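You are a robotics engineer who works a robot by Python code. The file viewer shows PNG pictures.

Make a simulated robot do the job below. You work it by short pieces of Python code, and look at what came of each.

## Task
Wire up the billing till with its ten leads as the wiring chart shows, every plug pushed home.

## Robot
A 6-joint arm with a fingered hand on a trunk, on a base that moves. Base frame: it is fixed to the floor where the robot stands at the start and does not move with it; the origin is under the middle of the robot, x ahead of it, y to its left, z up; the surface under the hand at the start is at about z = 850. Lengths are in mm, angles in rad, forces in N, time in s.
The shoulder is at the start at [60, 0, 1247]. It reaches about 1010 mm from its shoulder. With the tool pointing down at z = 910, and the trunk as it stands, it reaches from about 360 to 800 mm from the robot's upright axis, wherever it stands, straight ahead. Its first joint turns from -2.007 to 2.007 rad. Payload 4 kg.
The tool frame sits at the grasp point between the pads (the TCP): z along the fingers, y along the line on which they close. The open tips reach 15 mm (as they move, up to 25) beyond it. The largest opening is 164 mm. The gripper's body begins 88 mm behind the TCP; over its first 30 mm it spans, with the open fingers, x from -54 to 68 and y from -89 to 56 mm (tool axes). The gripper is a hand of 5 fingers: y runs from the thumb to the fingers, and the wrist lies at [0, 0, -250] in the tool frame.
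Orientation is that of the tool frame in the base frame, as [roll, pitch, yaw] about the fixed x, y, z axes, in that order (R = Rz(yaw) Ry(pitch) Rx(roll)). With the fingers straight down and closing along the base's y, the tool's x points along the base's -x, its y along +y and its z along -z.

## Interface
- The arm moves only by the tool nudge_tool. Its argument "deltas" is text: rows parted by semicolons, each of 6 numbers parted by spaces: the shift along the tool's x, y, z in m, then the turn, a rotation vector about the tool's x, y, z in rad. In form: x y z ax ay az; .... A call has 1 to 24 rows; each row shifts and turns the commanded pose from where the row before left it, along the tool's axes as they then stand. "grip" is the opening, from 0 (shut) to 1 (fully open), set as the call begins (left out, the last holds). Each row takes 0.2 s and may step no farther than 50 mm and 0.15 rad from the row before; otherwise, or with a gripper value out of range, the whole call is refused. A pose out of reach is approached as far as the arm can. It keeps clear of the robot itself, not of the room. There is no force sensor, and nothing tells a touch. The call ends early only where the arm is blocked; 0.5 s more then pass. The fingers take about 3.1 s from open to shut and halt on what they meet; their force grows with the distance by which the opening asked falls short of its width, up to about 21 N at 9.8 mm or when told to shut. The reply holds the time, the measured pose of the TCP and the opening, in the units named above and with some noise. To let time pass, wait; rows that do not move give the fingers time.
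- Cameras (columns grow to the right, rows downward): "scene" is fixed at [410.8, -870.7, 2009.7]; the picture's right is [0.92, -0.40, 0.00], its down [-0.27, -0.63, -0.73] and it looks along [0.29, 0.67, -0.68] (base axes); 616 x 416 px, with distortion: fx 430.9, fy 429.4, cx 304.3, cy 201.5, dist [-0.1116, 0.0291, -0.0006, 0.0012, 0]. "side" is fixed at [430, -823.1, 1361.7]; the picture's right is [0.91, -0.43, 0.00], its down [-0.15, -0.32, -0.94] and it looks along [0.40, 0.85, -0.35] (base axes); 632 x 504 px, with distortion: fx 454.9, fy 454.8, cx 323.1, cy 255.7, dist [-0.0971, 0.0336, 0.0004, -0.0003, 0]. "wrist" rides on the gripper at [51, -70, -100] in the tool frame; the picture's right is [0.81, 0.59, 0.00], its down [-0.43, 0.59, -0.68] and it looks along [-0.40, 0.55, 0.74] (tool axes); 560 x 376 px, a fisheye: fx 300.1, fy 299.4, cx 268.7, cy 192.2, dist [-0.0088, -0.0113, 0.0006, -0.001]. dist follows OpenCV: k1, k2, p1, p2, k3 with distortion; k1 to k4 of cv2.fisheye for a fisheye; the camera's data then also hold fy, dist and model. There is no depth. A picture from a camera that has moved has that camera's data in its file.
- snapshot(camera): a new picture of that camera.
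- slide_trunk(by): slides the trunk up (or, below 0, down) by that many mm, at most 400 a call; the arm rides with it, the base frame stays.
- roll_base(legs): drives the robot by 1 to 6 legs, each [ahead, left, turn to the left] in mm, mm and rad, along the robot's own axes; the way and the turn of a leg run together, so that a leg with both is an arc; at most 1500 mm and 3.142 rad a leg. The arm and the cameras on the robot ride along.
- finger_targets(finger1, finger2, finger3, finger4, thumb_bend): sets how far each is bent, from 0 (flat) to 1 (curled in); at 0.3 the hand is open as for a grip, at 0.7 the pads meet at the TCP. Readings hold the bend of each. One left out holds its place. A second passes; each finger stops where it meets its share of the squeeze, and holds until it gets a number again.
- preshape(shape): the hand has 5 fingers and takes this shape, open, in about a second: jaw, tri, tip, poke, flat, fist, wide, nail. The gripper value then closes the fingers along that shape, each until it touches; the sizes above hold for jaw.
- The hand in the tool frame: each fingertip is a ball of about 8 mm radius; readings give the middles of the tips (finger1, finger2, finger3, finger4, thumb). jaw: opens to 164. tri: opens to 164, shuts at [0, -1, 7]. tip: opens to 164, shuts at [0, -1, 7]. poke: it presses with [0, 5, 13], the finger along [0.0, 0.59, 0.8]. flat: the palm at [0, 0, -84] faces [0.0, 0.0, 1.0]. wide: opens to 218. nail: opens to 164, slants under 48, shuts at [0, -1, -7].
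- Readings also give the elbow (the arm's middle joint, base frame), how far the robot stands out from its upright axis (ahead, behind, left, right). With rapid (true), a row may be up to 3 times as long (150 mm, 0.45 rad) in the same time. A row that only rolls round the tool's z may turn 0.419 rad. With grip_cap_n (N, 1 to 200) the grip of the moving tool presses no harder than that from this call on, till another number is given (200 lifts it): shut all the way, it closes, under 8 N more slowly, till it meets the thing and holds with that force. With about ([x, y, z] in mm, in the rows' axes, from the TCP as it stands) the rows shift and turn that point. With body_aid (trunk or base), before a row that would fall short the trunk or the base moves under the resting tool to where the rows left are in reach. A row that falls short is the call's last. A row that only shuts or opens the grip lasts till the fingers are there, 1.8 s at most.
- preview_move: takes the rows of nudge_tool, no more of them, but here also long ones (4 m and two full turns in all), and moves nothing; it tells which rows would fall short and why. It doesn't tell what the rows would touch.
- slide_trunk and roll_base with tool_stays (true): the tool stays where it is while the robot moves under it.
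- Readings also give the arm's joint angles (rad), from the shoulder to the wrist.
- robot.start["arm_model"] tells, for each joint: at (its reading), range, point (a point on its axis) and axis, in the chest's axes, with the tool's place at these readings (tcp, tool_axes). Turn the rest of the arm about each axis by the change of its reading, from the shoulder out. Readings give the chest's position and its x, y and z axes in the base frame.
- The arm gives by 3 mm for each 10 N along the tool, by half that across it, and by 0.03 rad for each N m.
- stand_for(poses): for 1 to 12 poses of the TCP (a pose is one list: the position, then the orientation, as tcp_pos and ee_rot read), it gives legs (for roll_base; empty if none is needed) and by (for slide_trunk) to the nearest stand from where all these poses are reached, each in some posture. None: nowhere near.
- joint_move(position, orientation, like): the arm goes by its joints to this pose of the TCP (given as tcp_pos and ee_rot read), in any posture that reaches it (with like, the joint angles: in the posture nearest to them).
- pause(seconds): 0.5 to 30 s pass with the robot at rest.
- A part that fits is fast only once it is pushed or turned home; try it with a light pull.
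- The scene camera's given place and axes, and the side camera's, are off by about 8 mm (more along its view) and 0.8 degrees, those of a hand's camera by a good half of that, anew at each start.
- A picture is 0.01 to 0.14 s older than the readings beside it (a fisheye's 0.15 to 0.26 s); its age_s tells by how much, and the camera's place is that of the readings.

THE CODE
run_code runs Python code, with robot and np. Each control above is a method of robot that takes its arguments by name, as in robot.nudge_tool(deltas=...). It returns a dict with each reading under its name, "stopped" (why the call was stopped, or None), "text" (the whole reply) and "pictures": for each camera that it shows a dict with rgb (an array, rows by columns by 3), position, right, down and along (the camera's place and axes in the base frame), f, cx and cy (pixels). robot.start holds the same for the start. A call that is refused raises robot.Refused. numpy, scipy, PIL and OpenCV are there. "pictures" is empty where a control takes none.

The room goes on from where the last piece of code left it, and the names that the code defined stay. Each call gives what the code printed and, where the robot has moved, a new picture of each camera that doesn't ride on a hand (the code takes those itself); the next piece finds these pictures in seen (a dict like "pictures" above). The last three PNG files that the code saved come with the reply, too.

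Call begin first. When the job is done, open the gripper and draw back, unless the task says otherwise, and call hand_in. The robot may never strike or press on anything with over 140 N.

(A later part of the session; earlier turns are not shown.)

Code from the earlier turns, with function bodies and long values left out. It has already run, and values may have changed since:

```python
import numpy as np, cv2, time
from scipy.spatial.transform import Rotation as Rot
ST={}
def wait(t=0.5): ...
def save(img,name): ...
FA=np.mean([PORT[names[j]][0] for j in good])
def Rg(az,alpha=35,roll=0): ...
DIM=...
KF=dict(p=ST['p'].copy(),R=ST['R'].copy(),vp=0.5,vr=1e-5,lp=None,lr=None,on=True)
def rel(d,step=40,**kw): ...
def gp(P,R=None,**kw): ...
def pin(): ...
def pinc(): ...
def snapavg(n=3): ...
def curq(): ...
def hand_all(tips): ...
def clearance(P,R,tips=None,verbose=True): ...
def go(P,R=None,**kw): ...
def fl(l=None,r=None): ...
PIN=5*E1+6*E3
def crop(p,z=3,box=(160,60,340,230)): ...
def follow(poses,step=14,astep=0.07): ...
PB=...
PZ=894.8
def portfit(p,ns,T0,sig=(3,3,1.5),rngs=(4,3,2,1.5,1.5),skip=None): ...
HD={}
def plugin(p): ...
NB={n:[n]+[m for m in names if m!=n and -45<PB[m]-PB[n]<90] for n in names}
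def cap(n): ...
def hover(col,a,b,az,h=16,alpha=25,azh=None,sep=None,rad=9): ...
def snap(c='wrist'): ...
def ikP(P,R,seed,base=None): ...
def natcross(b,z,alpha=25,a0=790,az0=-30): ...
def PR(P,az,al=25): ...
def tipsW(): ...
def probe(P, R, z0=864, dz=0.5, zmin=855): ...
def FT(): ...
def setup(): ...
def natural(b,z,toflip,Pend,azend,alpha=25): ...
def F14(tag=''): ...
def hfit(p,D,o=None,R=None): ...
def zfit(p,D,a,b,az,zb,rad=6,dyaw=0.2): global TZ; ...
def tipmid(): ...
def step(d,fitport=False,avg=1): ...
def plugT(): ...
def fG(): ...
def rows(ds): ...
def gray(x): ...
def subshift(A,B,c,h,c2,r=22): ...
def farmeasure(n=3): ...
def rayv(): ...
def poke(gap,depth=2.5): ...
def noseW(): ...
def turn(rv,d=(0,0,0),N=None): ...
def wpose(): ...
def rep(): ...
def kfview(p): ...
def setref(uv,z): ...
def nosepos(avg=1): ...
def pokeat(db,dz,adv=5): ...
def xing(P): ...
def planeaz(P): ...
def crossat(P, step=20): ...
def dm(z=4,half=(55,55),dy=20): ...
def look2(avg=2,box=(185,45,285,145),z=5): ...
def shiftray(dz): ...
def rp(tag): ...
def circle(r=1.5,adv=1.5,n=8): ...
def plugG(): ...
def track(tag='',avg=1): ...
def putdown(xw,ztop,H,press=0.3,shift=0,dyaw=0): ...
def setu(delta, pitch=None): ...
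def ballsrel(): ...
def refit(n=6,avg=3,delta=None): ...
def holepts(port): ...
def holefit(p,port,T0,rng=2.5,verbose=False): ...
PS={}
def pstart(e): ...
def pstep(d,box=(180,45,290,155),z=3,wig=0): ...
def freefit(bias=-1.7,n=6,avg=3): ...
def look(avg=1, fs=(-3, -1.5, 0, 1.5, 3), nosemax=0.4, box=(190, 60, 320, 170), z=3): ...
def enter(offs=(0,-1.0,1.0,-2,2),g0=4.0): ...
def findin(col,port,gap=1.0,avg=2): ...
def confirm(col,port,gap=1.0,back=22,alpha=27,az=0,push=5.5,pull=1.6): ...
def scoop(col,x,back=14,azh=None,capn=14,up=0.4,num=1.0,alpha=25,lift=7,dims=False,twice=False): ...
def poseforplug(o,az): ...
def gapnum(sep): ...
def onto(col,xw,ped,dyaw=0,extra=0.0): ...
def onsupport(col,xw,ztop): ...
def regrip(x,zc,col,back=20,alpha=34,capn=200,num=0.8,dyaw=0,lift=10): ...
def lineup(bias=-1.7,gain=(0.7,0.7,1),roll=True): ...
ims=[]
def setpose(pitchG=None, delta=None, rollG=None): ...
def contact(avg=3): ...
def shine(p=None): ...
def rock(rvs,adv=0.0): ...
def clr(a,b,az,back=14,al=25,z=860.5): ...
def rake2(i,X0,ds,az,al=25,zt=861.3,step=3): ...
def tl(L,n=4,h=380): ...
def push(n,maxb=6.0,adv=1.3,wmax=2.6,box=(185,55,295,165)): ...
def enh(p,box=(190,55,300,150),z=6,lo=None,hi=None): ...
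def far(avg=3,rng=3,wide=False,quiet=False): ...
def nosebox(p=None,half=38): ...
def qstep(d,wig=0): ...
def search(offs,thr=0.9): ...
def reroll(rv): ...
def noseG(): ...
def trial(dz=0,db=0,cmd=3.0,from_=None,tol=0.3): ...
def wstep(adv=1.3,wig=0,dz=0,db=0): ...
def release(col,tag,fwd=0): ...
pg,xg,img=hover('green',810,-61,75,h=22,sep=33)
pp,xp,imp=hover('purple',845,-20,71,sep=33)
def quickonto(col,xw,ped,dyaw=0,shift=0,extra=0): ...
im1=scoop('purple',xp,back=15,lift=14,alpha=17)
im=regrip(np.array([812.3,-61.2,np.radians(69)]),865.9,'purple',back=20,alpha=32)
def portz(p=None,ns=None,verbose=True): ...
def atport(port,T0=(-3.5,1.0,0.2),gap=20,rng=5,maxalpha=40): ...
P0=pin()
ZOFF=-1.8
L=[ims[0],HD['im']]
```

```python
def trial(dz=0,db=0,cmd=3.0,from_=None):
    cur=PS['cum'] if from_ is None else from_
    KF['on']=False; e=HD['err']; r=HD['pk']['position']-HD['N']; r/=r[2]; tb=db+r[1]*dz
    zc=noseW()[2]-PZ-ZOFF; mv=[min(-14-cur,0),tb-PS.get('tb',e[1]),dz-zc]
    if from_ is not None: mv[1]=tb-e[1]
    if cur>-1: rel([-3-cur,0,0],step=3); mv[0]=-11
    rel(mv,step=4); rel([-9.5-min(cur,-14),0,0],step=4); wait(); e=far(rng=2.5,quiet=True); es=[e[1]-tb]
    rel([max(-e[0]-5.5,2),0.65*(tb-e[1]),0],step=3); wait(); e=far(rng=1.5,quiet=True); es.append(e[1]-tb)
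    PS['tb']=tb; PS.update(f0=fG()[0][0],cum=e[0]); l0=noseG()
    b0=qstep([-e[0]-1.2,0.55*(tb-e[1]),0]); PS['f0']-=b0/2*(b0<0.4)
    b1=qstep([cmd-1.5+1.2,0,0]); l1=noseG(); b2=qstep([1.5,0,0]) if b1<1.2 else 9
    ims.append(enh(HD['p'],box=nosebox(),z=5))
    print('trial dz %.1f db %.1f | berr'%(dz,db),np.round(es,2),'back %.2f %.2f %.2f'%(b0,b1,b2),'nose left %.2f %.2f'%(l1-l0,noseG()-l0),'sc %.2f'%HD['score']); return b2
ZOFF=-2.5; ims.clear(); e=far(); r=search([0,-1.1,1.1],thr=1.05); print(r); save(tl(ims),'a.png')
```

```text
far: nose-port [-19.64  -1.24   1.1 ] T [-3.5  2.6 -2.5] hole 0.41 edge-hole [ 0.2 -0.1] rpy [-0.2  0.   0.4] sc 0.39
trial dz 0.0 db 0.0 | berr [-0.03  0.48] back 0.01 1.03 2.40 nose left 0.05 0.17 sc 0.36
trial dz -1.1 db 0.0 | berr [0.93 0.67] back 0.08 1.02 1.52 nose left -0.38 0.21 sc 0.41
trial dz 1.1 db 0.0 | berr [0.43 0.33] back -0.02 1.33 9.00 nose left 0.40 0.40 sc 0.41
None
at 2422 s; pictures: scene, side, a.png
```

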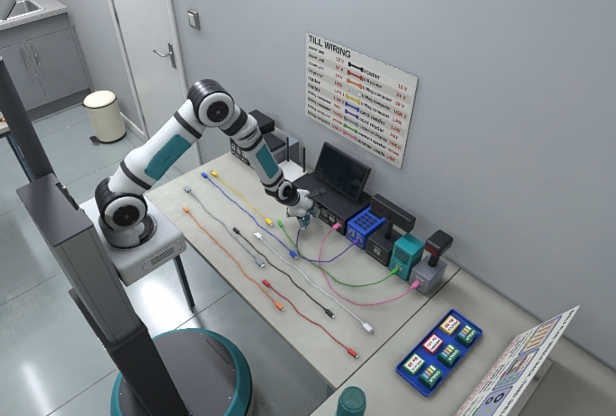

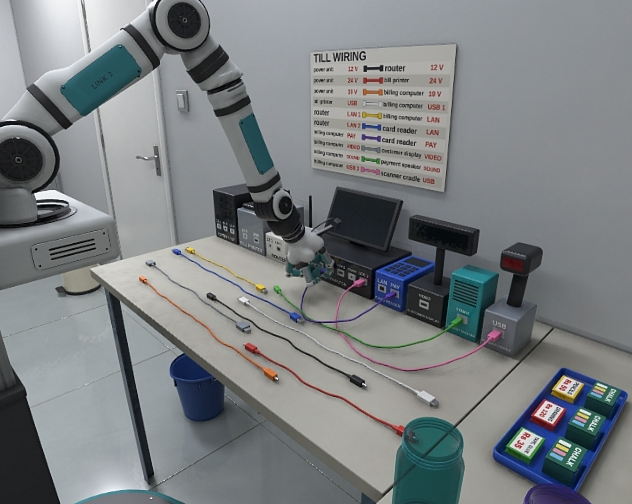

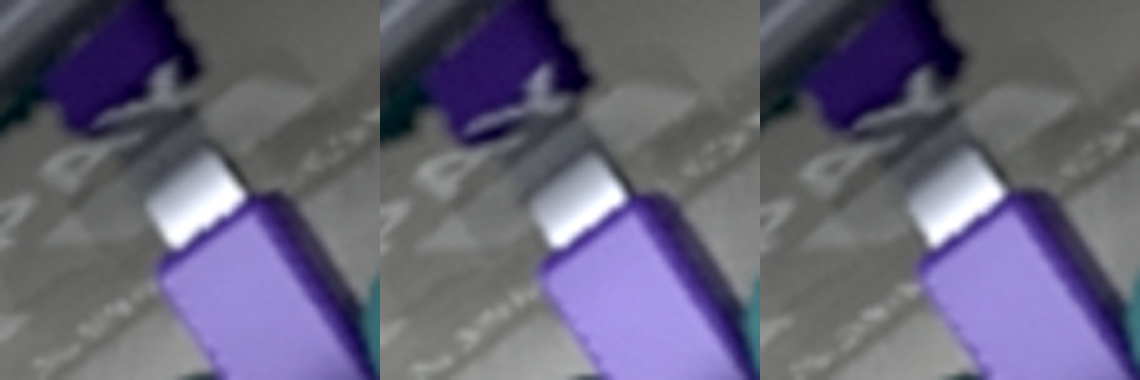

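```python
ims.clear()
for dz in (-1.8,-2.6):
    b=trial(dz,-0.1)
    if b<1.25: break
save(tl(ims),'a.png')
```

```text
trial dz -1.8 db -0.1 | berr [-0.13 -0.14] back 0.02 0.64 2.04 nose left -0.19 -0.12 sc 0.43
trial dz -2.6 db -0.1 | berr [1.3  0.08] back 0.09 0.88 2.04 nose left -0.35 0.21 sc 0.34
at 2441 s; pictures: scene, side, a.png
```

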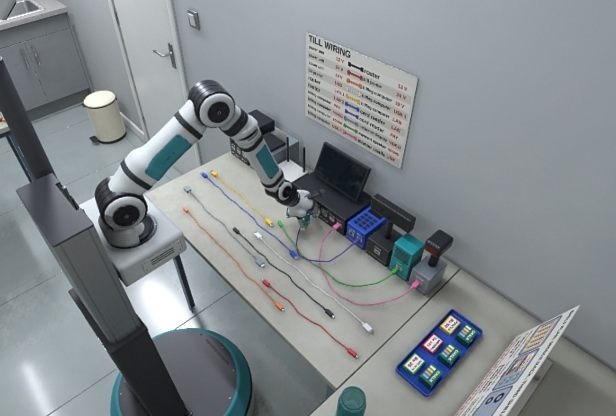

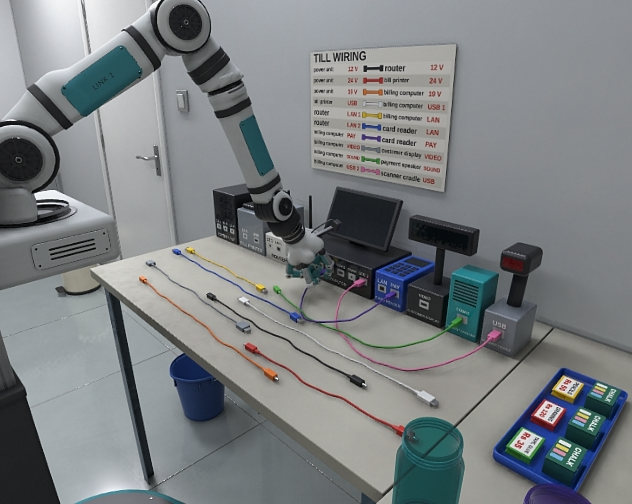

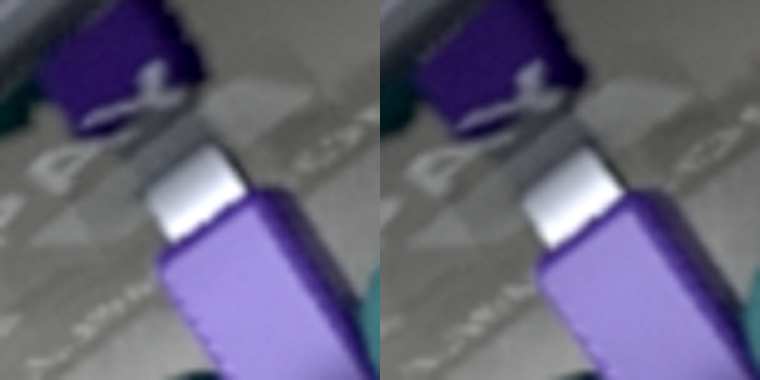

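```python
def vdepth(avg=2,upd=False):
    # nose depth and side error read from the picture alone (plates against the plug)
    if avg>1: look(avg,fs=(-0.7,0,0.7)); ims.pop()
    p=kfview(HD['p']); o,R=plugin(p); N=o+R[:,0]*HD['D'][3]; b0=PB[HD['port']]+HD['T'][1]
    skip=lambda X: np.abs(X[:,1]-b0)<HD['D'][1]/2+2.5
    T=HD['T']+[0.55*max(PS['b'],0),0,0]; out=[]
    for da in (-0.6,0.6):
        T2=portfit(p,NB[HD['port']],T+[da,0,0],sig=(1.5,1.5,0.03),rngs=(3,2,1.5,1.5),skip=skip); out.append(np.array(T2[0] if isinstance(T2,tuple) else T2))
    T=np.mean(out,0); e=N-(np.array([FA,PB[HD['port']],PZ])+T)
    print('   seen: a %.2f b %.2f z %.1f | dT'%tuple(e),(T-HD['T'])[:2].round(1),'spread %.1f'%np.abs(out[0]-out[1]).max()); return e
vdepth(); ims.clear(); b=trial(-1.5,0); vdepth(); save(tl(ims),'a.png')
```

```text
seen: a 0.21 b 1.13 z -2.6 | dT [1.  0.4] spread 0.5
trial dz -1.5 db 0.0 | berr [0.01 0.07] back -0.01 0.77 1.13 nose left -1.02 -0.94 sc 0.39
   seen: a 0.66 b -0.08 z -1.5 | dT [ 1.2 -0.2] spread 0.5
at 2452 s; pictures: scene, side, a.png
```

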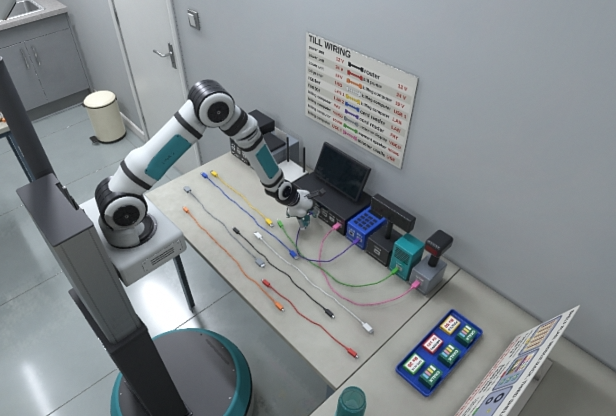

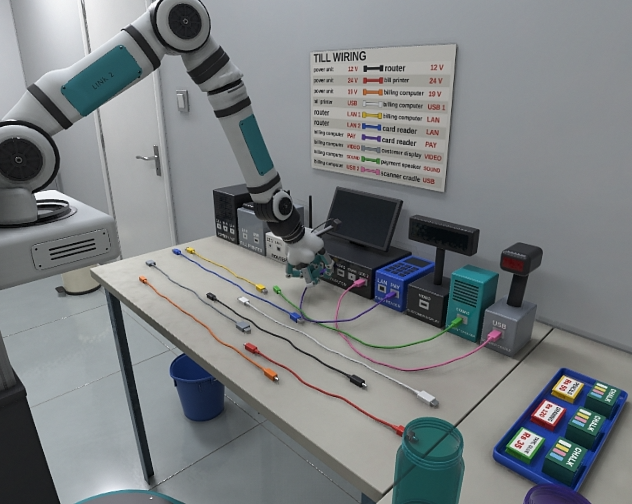

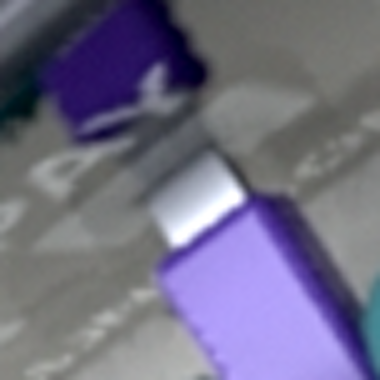

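```python
ims.clear(); wstep(0.8,0,db=-0.5); vdepth(1)
for w in (1.0,1.5,2.0):
    b=wstep(1.1,w); vdepth(1)
    if b>4: break
save(tl(ims),'a.png')
```

```text
cmd 3.8 back 2.11 dep 0.54 noseL 5.41 yaw 7.8 sc 0.41
   seen: a 0.11 b 0.33 z -1.5 | dT [ 1.5 -0.2] spread 0.0
cmd 4.9 back 2.39 dep 1.20 noseL 5.18 yaw 6.4 sc 0.42
   seen: a 0.72 b 0.15 z -1.5 | dT [ 1.8 -0.2] spread 0.0
cmd 6.0 back 3.50 dep 0.58 noseL 5.97 yaw 9.8 sc 0.41
   seen: a 0.51 b 0.56 z -1.5 | dT [1.9 0.2] spread 0.0
cmd 7.1 back 3.82 dep 1.19 noseL 6.10 yaw 9.3 sc 0.41
   seen: a 1.18 b 0.40 z -1.5 | dT [2.  0.5] spread 0.6
at 2462 s; pictures: scene, side, a.png
```

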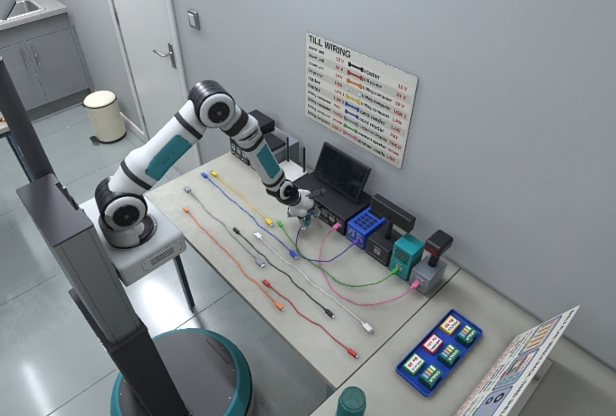

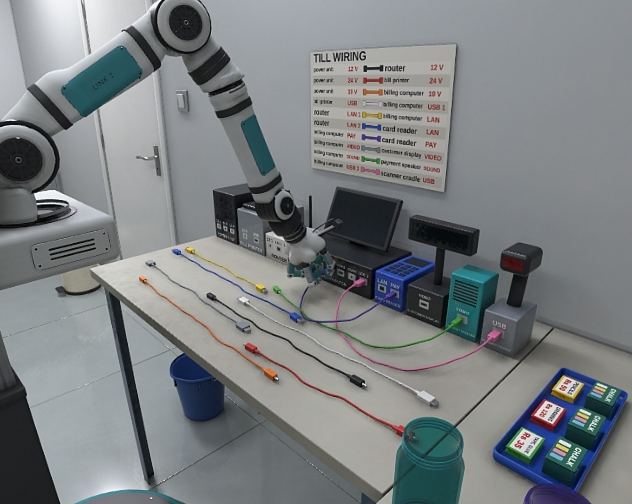

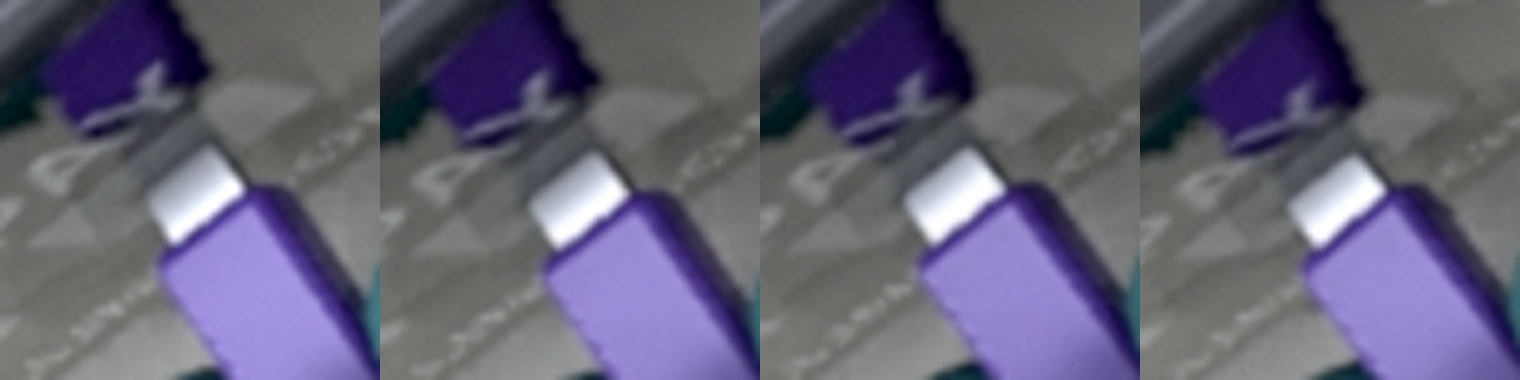

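```python
ims.clear(); wstep(0.01,0,db=1.5,dz=1.2); vdepth(1); print(wpose()); F14()
wstep(0.3,2.0); vdepth(1); print(wpose()); F14(); ims.append(enh(HD['p'],box=(195,80,315,200),z=4))
save(tl(ims),'a.png')
```

```text
cmd 7.1 back 3.72 dep 1.35 noseL 4.50 yaw 6.6 sc 0.39
   seen: a 1.12 b 0.31 z -0.3 | dT [2.2 0.5] spread 0.0
[-0.1  0.1  3.9]
 t2463.3 [-11.6   0.8   5.1] [12.2  1.6  6.3] 0.7 0.69
cmd 7.4 back 3.67 dep 1.73 noseL 4.34 yaw 6.0 sc 0.40
   seen: a 1.54 b 0.17 z -0.3 | dT [2.1 0.5] spread 0.6
[-0.1  0.1  3.3]
 t2466.2 [-11.6   0.8   5.1] [12.2  1.6  6.3] 0.7 0.69
at 2466 s; pictures: scene, side, a.png
```

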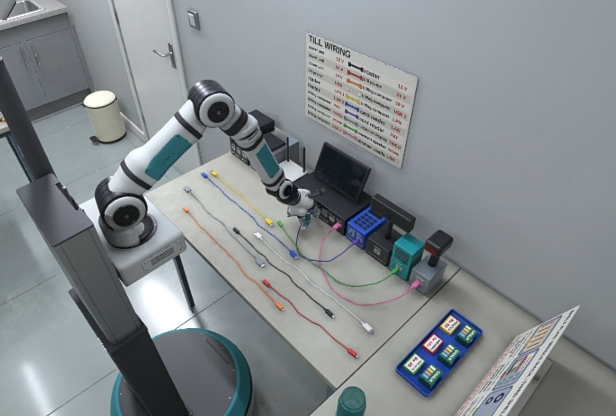

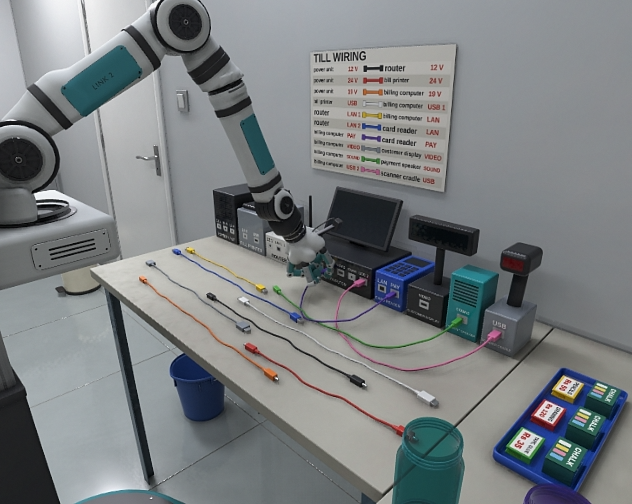

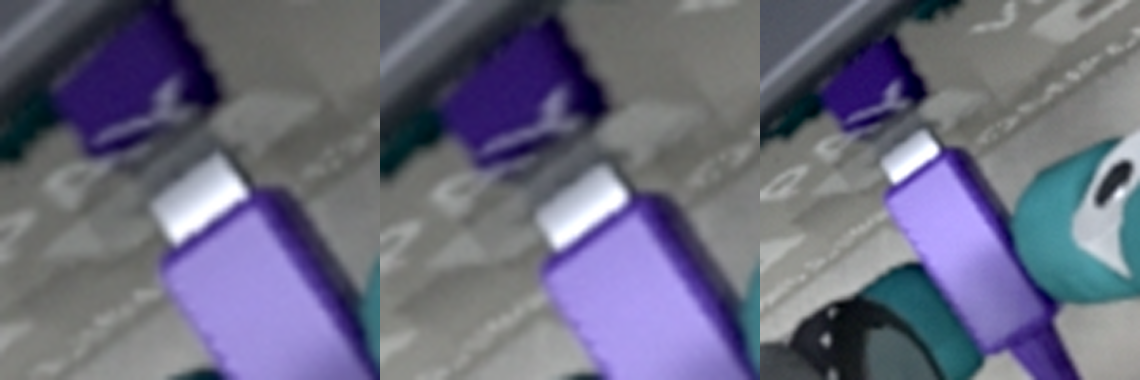

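```python
def steer(n,maxb=6.3,adv=1.0,wmax=2.6,zk=0.45,seen=True):
    PS.setdefault('zb',PS['b'])
    for k in range(n):
        yaw=wpose()[2]; db=float(np.clip(0.2*yaw,-0.9,0.9)); dz=zk*(PS['b']-PS['zb']); PS['zb']=PS['b']
        w=min(wmax,0.5+0.6*PS['b']) if PS['b']>0.6 else 0
        a_=adv if PS['b']<maxb-0.8 else 0.4
        b=wstep(a_,w,db=db,dz=dz)
        if seen: vdepth(1)
        if b>maxb or HD['score']<0.3: break
    F14()
ims.clear(); PS['zb']=PS['b']-1.5; steer(5); save(tl(ims,5,300),'a.png')
```

```text
cmd 8.4 back 4.46 dep 1.50 noseL 3.78 yaw 5.3 sc 0.41
   seen: a 1.20 b 0.14 z 0.4 | dT [2.6 0.7] spread 1.5
cmd 9.4 back 4.66 dep 2.19 noseL 2.47 yaw 1.8 sc 0.41
   seen: a 1.94 b 0.31 z 0.7 | dT [ 2.6 -0.3] spread 1.5
cmd 10.4 back 5.35 dep 2.13 noseL 2.84 yaw 1.7 sc 0.37
   seen: a 2.22 b 0.02 z 0.8 | dT [2.7 0.3] spread 1.0
cmd 11.4 back 5.24 dep 3.30 noseL 2.53 yaw -0.2 sc 0.42
   seen: a 3.39 b -0.80 z 1.1 | dT [2.6 0.6] spread 1.4
cmd 12.4 back 5.74 dep 3.52 noseL 2.60 yaw -1.6 sc 0.39
   seen: a 3.86 b -0.91 z 1.1 | dT [2.6 0.2] spread 1.4
 t2483.0 [-13.2   2.5   5. ] [10.7  1.2  5.3] 0.69 0.7
at 2483 s; pictures: scene, side, a.png
```

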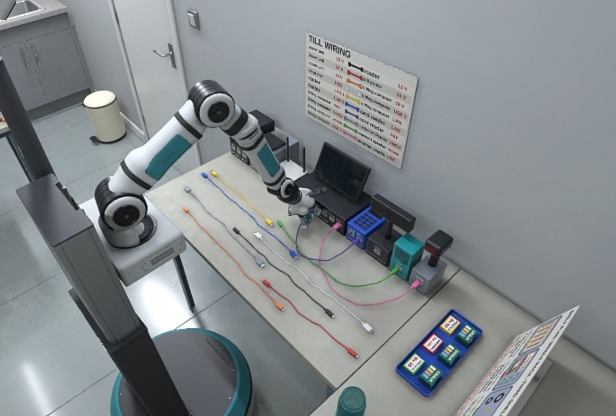

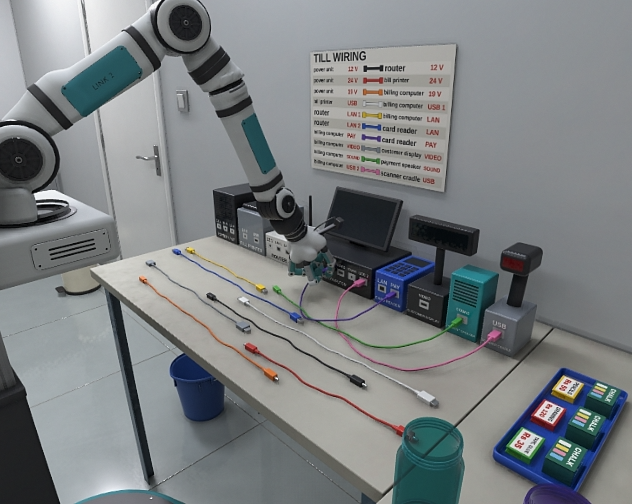

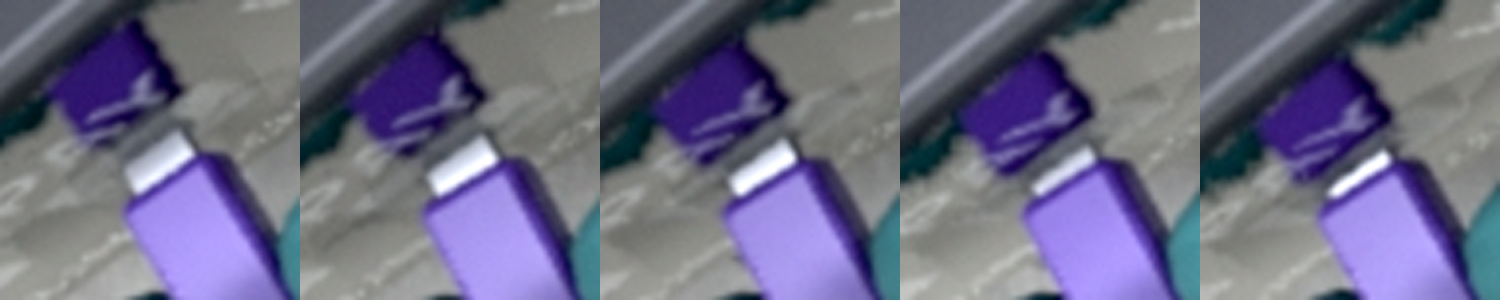

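```python
ims.clear(); steer(5,maxb=7.2,adv=0.9,seen=False); save(tl(ims,5,300),'a.png')
```

```text
cmd 13.3 back 6.28 dep 3.58 noseL 3.35 yaw -0.1 sc 0.43
cmd 14.2 back 6.39 dep 4.31 noseL 4.50 yaw 2.8 sc 0.35
cmd 15.1 back 7.27 dep 3.85 noseL 3.87 yaw 2.0 sc 0.36
 t2492.7 [-12.8   2.8   4.8] [10.9  2.2  5.5] 0.7 0.7
at 2493 s; pictures: scene, side, a.png
```

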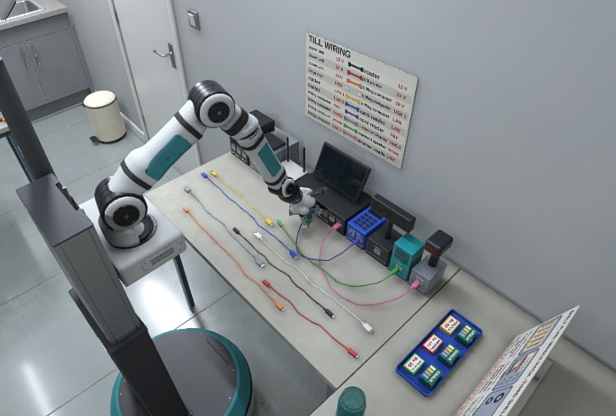

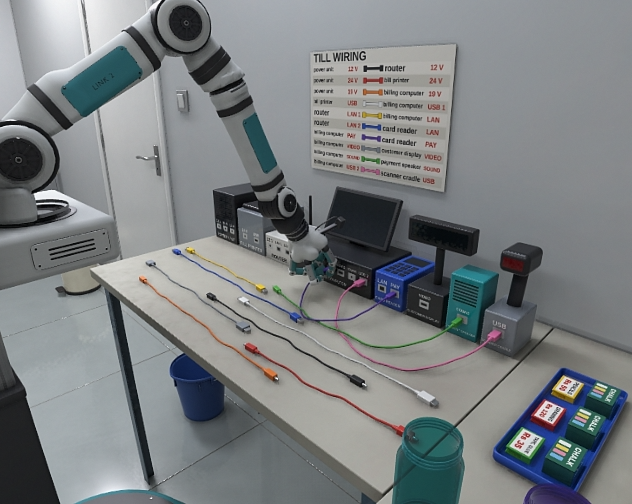

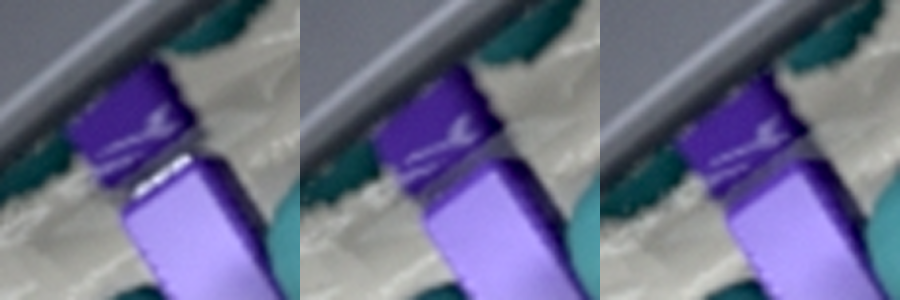

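```python
def tipy(): f=np.array(ST['r']['fingertips']); return (f[0][1]+f[3][1])/2
def finish(col,tag,nw=2,zdown=2.0,y0=-1.5):
    bx=nosebox(); L=[]
    for w in (2.2,1.6)[:nw]: circle(w,0.35); wait(); L.append(enh(snapavg(2),box=bx,z=5))
    u=min(1.0*PS['b'],7); rel([-u,0,-zdown*0.7],step=2); wait(); ys=[tipy()]; tot=u
    while tipy()>y0-1.0 and tot<1.55*PS['b']+1.5:
        rel([-1.4,0,-zdown*0.1]); wait(); ys.append(tipy()); tot+=1.4
    print('unloaded %.1f'%tot,np.round(ys,1)); L.append(enh(snapavg(2),box=bx,z=5))
    L.append(release(col,tag,1.2)); return L
L=finish('purple','cPAY'); save(tl(L),'a.png')
```

```text
unloaded 11.2 [-1.6 -2.4 -2.2 -3.2]
['sSND', 'scUSB', 'purpleR', 'cUSB2', 'cPAY']
at 2510 s; pictures: scene, side, a.png
```

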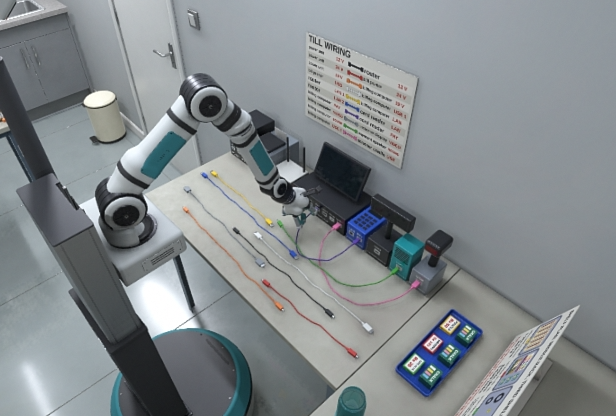

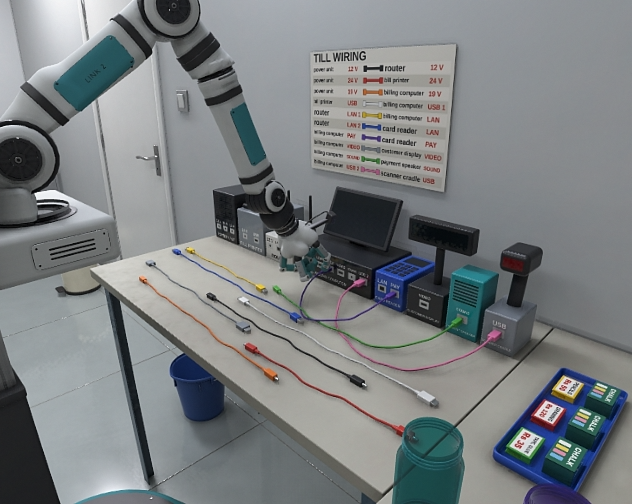

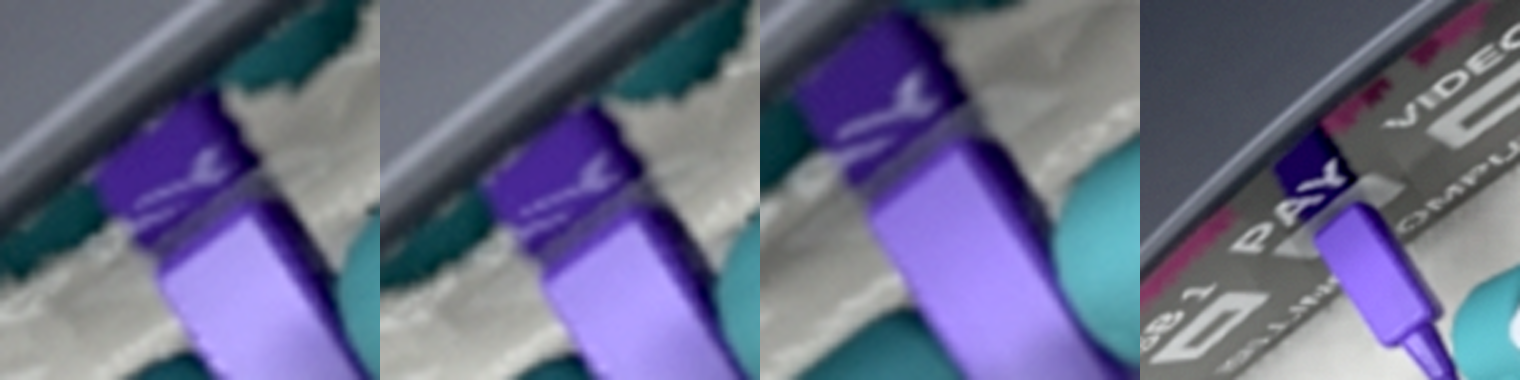

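```python
rel([-25,0,25],step=12); follow([PR([820,-95,925],45,28),PR([805,-90,905],70,28)])
pg,xg,img=hover('green',812,-62.5,73,alpha=26)
save(tl([img,crop(pg,2),pg['rgb']]),'a.png'); print(curq())
```

```text
gap 0.659 [  6.3 -16.8   7.1   6.   17.3   5.9]
plug [805.85 -59.27] 75.65218747236571 score 0.52
[0.37 0.87 1.83 0.83 0.64 0.81]
at 2521 s; pictures: scene, side, a.png
```

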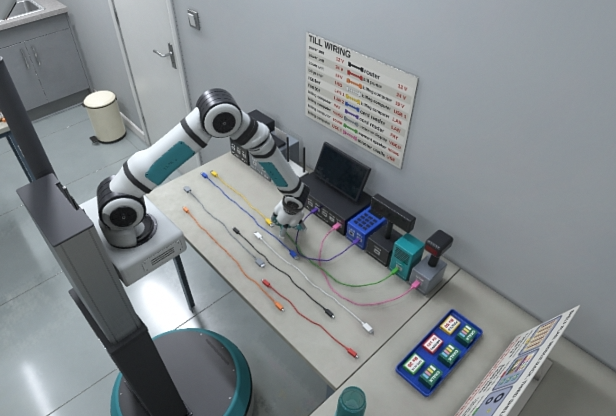

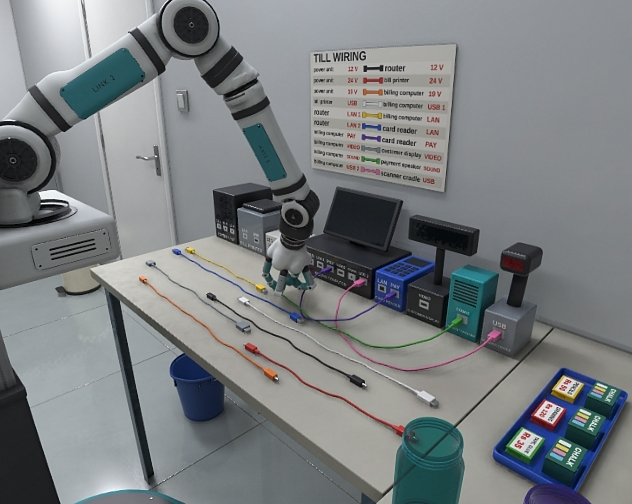

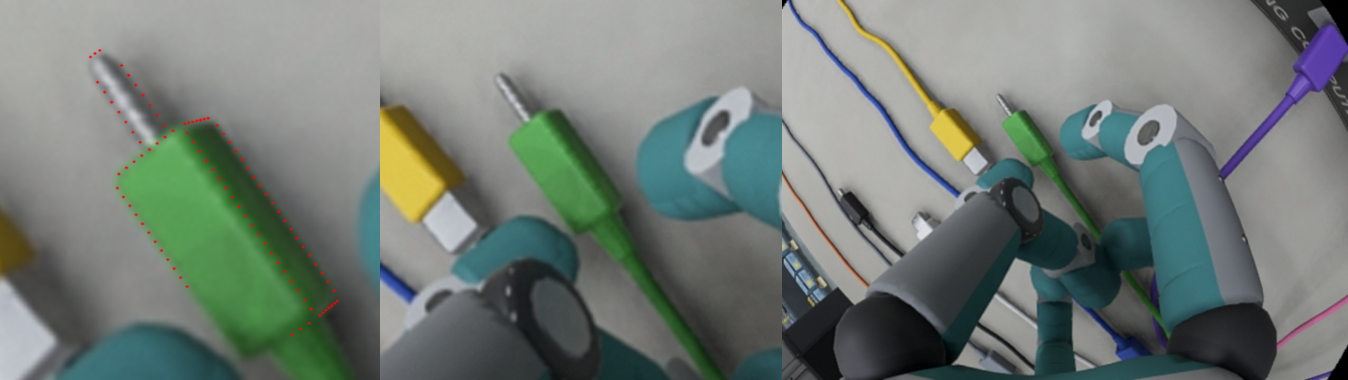

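```python
ims.clear(); im1=scoop('green',xg,back=19.5,capn=200,num=0.8,twice=True,alpha=27,lift=10,up=0.2)
assert HD['score']>0.2
setpose(5,3.4,0); P0=pin()
follow([PR([P0[0],P0[1]-3,905],72,28),PR([825,-130,918],45,29),PR([845,-190,915],15,30),PR([858,-208,903],2,30)],step=14); wait(); track('carried')
ZOFF=-2.5; e=atport('cSND'); portz(); save(tl([im1,ims[-1],HD['im']]),'a.png')
```

```text
touch at 860.0 read 861.1 [-2.6 -1.4 -1.6  0.  -0.4  1.5]
[  5.4 -15.5   6.7   5.9  16.8   6.2]
front centre rel pinch (f,l,u) [20.09 -0.3  -3.56] roll,pitch(down+),yaw [-0.3   2.07 -0.51]
light t2532.7 [-12.7  -3.7   6.3] [14.7 -4.5  7.3] 0.67 0.66
curl t2535.4 [-9.7 -1.4  5.2] [13.4 -3.4  5.2] 0.7 0.68
lift t2538.8 [-10.1  -0.9   4.8] [12.7 -1.6  5.1] 0.7 0.68
(array([14.29,  0.46, -5.32]), array([-0.6,  5.5,  0.8])) balls [-18.5  -1.5   2.9] sc 0.51
set (array([14.31,  0.58, -5.64]), array([-0. ,  5. ,  0.5])) balls [-18.5  -1.7   3.4]
carried (array([14.48,  0.69, -5.65]), array([-0. ,  5. ,  0.7])) sc 0.62
clear at home 10.4 [0.41 0.82 1.9  1.95 0.19 0.87]
far: nose-port [-21.09  -1.55  -0.19] T [-2.8  2.6 -2.5] hole 0.37 edge-hole [ 0.2 -0.3] rpy [-0.1  0.  -0.1] sc 0.56
port free z [[-2.8, 2.5, -2.2], [-2.8, 2.5, -2.2], [-2.9, 2.4, -2.1]]
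at 2548 s; pictures: scene, side, a.png
```

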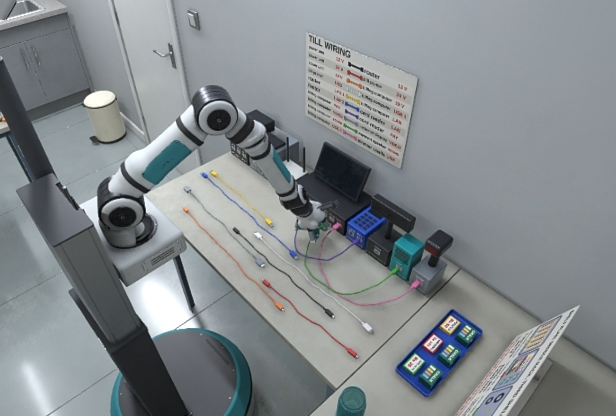

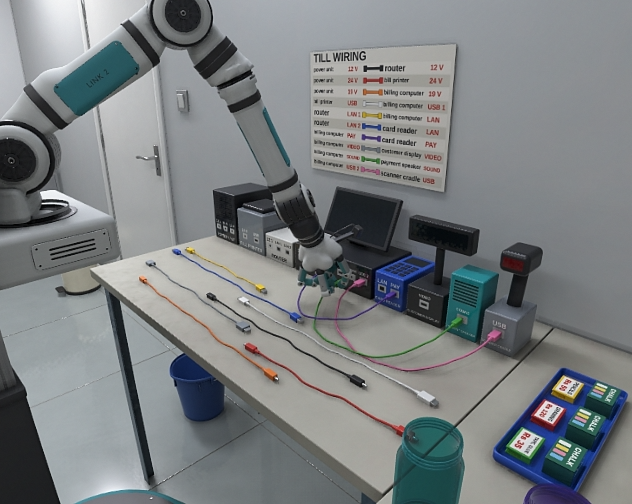

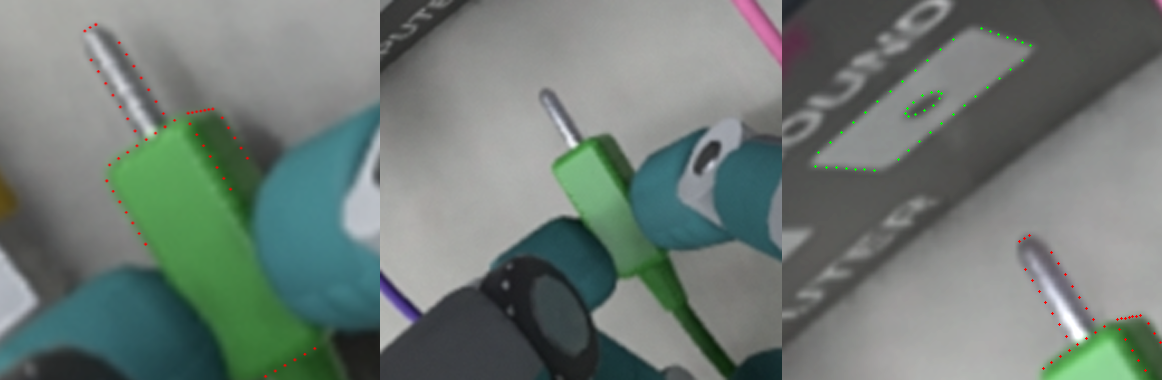

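```python
def nbclear(port2,col2,P=None,R=None,adv=0):
    R=KF['R'] if R is None else R; x=KF['p']+[adv,0,0] if P is None else np.array(P)-R@PIN
    H=hand_all(np.array(ST['r']['fingertips'])); X=H[:,:3]@R.T+x; D=DIM[col2]
    c=np.array([FA-3.3-D[0]/2,PB[port2]+HD['T'][1],PZ+ZOFF]); h=np.array([D[0]/2,D[1]/2,D[2]/2])
    d=np.linalg.norm(np.maximum(np.abs(X-c)-h,0),axis=1)-H[:,3]; return round(d.min(),1),int(H[d.argmin(),4])
print(nbclear('cUSB2','pink',adv=21+14+4))
ZOFF=-2.3; ims.clear(); e=far(); r=search([-1.0,0,-2.0],thr=0.9); print(r); vdepth(); save(tl(ims),'a.png')
```

```text
(np.float64(3.9), 0)
far: nose-port [-20.92  -1.48  -0.39] T [-2.9  2.6 -2.3] hole 0.37 edge-hole [ 0.3 -0.2] rpy [-0.1  0.  -0.1] sc 0.54
trial dz -1.0 db 0.0 | berr [-0.56 -0.36] back 0.13 1.41 9.00 nose left -0.82 -0.82 sc 0.44
trial dz 0.0 db 0.0 | berr [-1.6   0.34] back -0.03 -0.12 0.46 nose left -0.02 -0.26 sc 0.55
(0, 0)
   seen: a 1.97 b -0.71 z 0.0 | dT [0.6 0.6] spread 1.6
at 2566 s; pictures: scene, side, a.png
```

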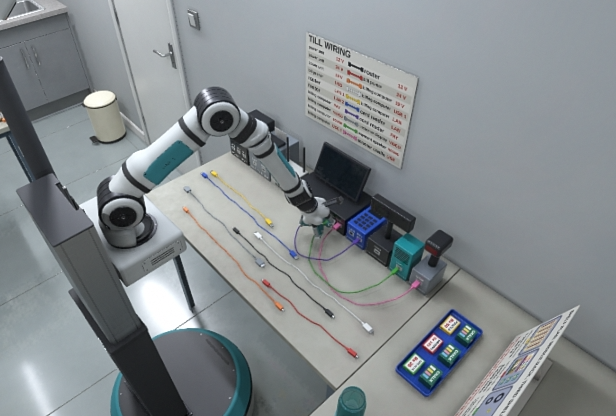

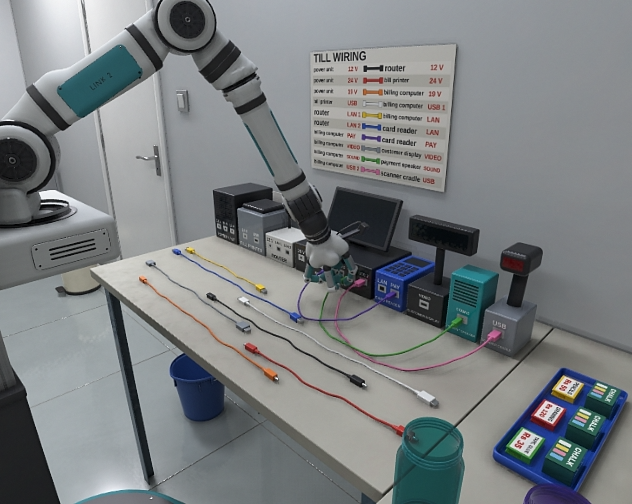

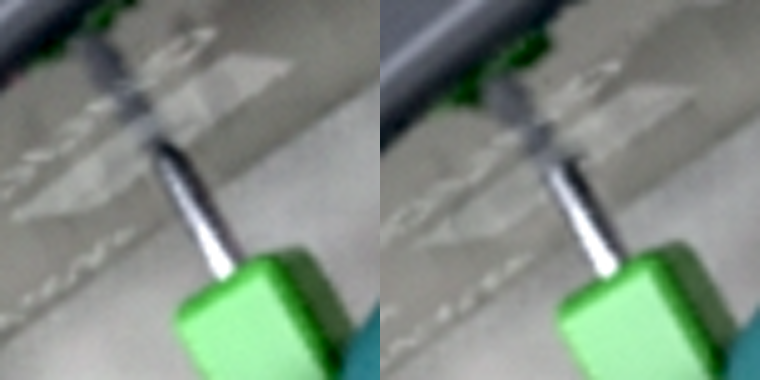

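```python
ims.clear(); PS['zb']=PS['b']; steer(7,maxb=4.5,adv=1.5,seen=False,wmax=2.0); save(tl(ims,4,330),'a.png')
```

```text
cmd 4.5 back 0.81 dep 3.25 noseL 0.26 yaw -0.2 sc 0.53
cmd 6.0 back 1.41 dep 3.82 noseL 0.18 yaw -0.2 sc 0.53
cmd 7.5 back 1.98 dep 4.44 noseL 0.98 yaw 1.2 sc 0.48
cmd 9.0 back 1.85 dep 6.14 noseL 0.49 yaw -0.0 sc 0.49
cmd 10.5 back 2.03 dep 7.36 noseL 0.13 yaw -0.7 sc 0.53
cmd 12.0 back 3.19 dep 7.06 noseL 0.56 yaw -0.3 sc 0.46
cmd 13.5 back 3.31 dep 8.38 noseL 0.43 yaw -0.4 sc 0.46
 t2586.1 [-9.9  0.2  4.4] [12.  -0.1  3.9] 0.71 0.69
at 2586 s; pictures: scene, side, a.png
```

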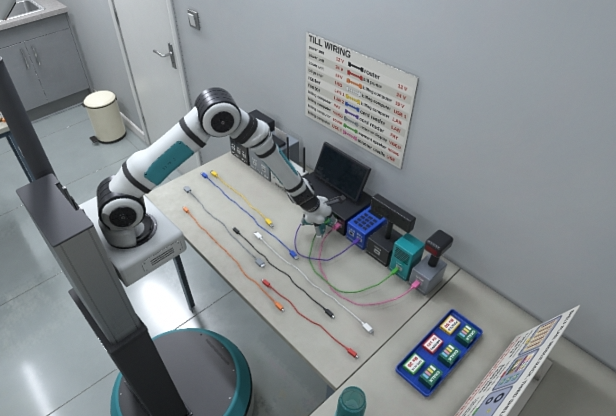

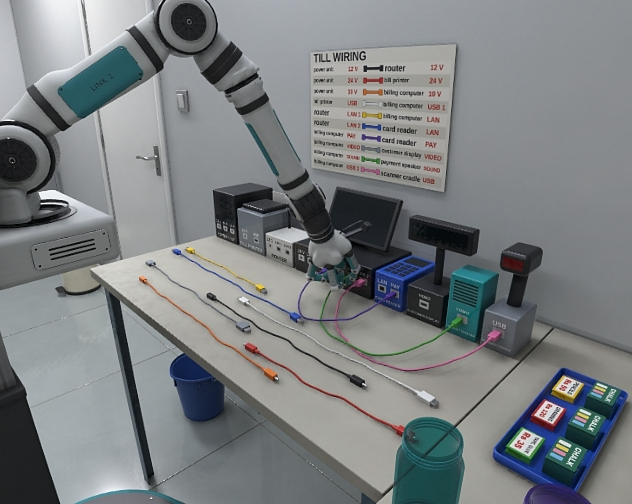

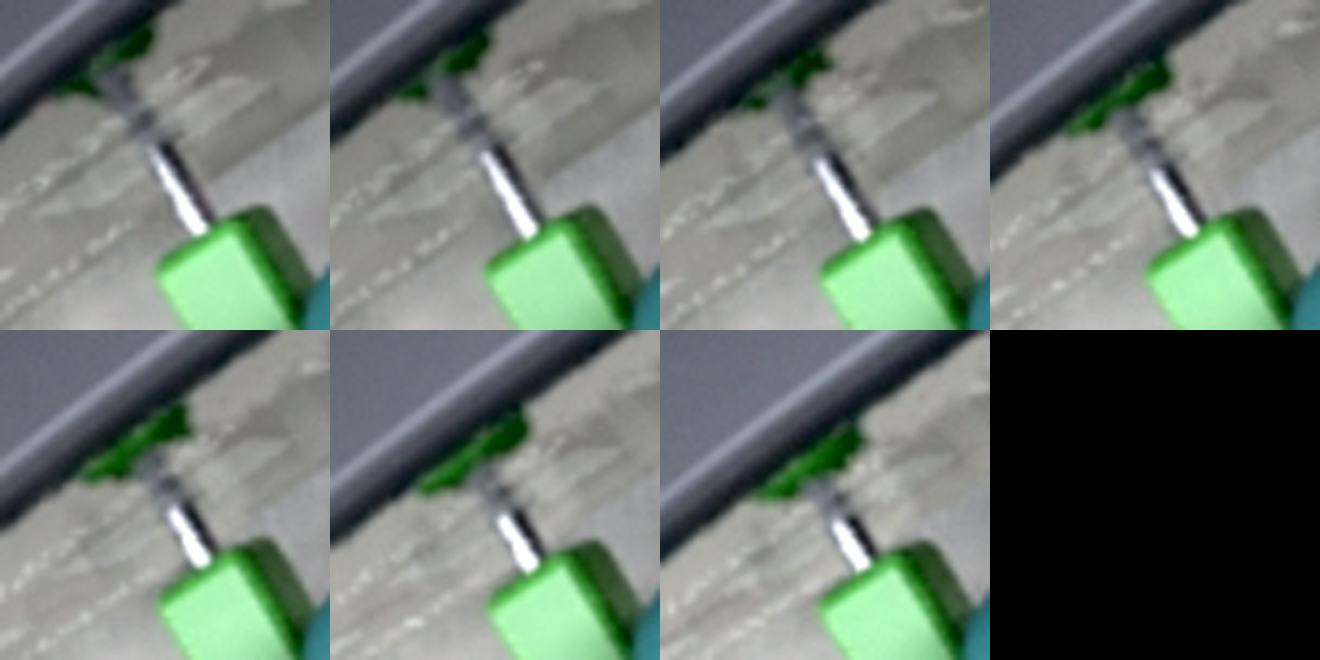

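```python
ims.clear(); steer(6,maxb=7,adv=1.2,seen=False,wmax=2.6); save(tl(ims,3,330),'a.png')
```

```text
cmd 14.7 back 4.18 dep 8.23 noseL 0.90 yaw 0.0 sc 0.45
cmd 15.9 back 4.62 dep 8.73 noseL 0.67 yaw -0.4 sc 0.43
cmd 17.1 back 5.20 dep 9.05 noseL 0.60 yaw -0.5 sc 0.42
cmd 18.3 back 5.39 dep 9.95 noseL 1.04 yaw 0.2 sc 0.39
cmd 19.5 back 6.04 dep 10.13 noseL 0.67 yaw -0.8 sc 0.40
cmd 20.7 back 6.31 dep 10.93 noseL 0.66 yaw -0.7 sc 0.41
 t2604.9 [-10.    2.    4.2] [12.5  1.9  2.8] 0.71 0.7
at 2605 s; pictures: scene, side, a.png
```

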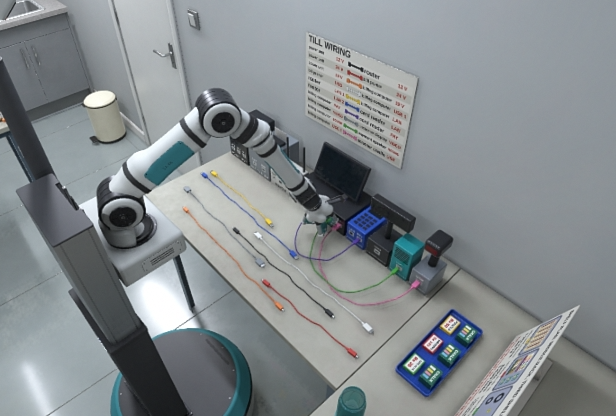

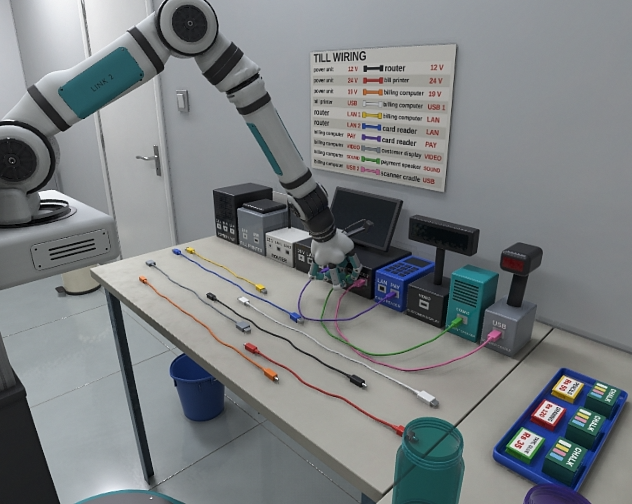

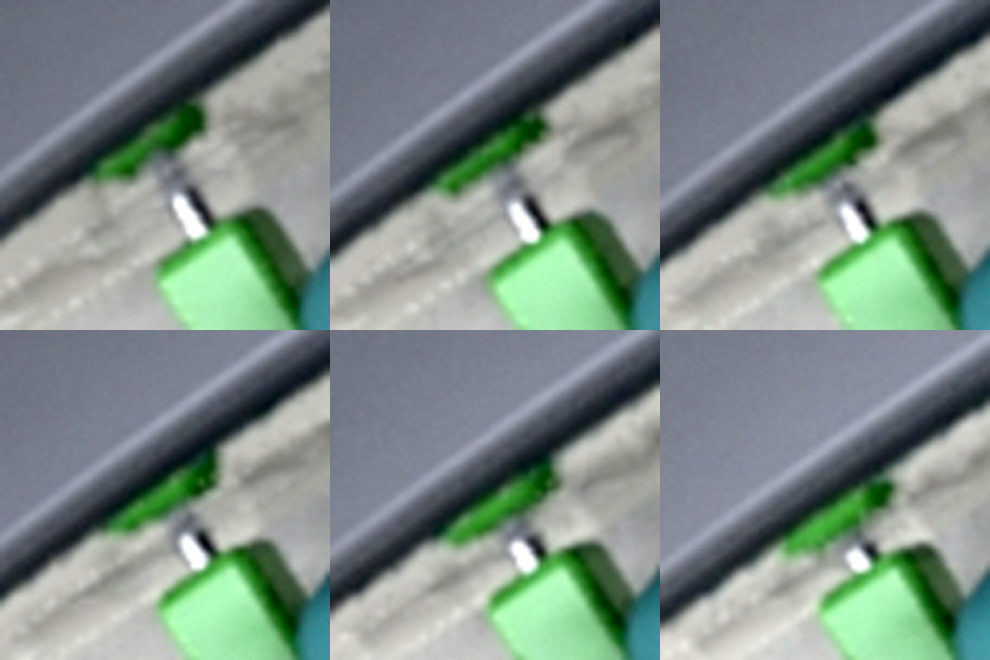

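```python
ims.clear(); steer(6,maxb=8.2,adv=1.0,seen=False,wmax=2.6); save(tl(ims,3,330),'a.png'); print(clearance(pin(),KF['R']))
```

```text
cmd 21.7 back 6.78 dep 11.20 noseL 0.53 yaw -1.8 sc 0.37
cmd 22.7 back 7.47 dep 11.13 noseL 0.90 yaw -1.4 sc 0.33
cmd 23.1 back 3.58 dep 17.56 noseL 1.81 yaw 1.2 sc 0.28
 t2614.1 [-9.3  1.7  4.5] [12.5  1.9  2.8] 0.71 0.7
clear [(8.8, 'comp', 'f4'), (27.4, 'cr', 'f1'), (67.7, 'dhead', 'cam')] table f1,f2,f3,f4,th,cam [ 40.1  42.2  43.   38.7  59.7 163.4]
8.8
at 2614 s; pictures: scene, side, a.png
```

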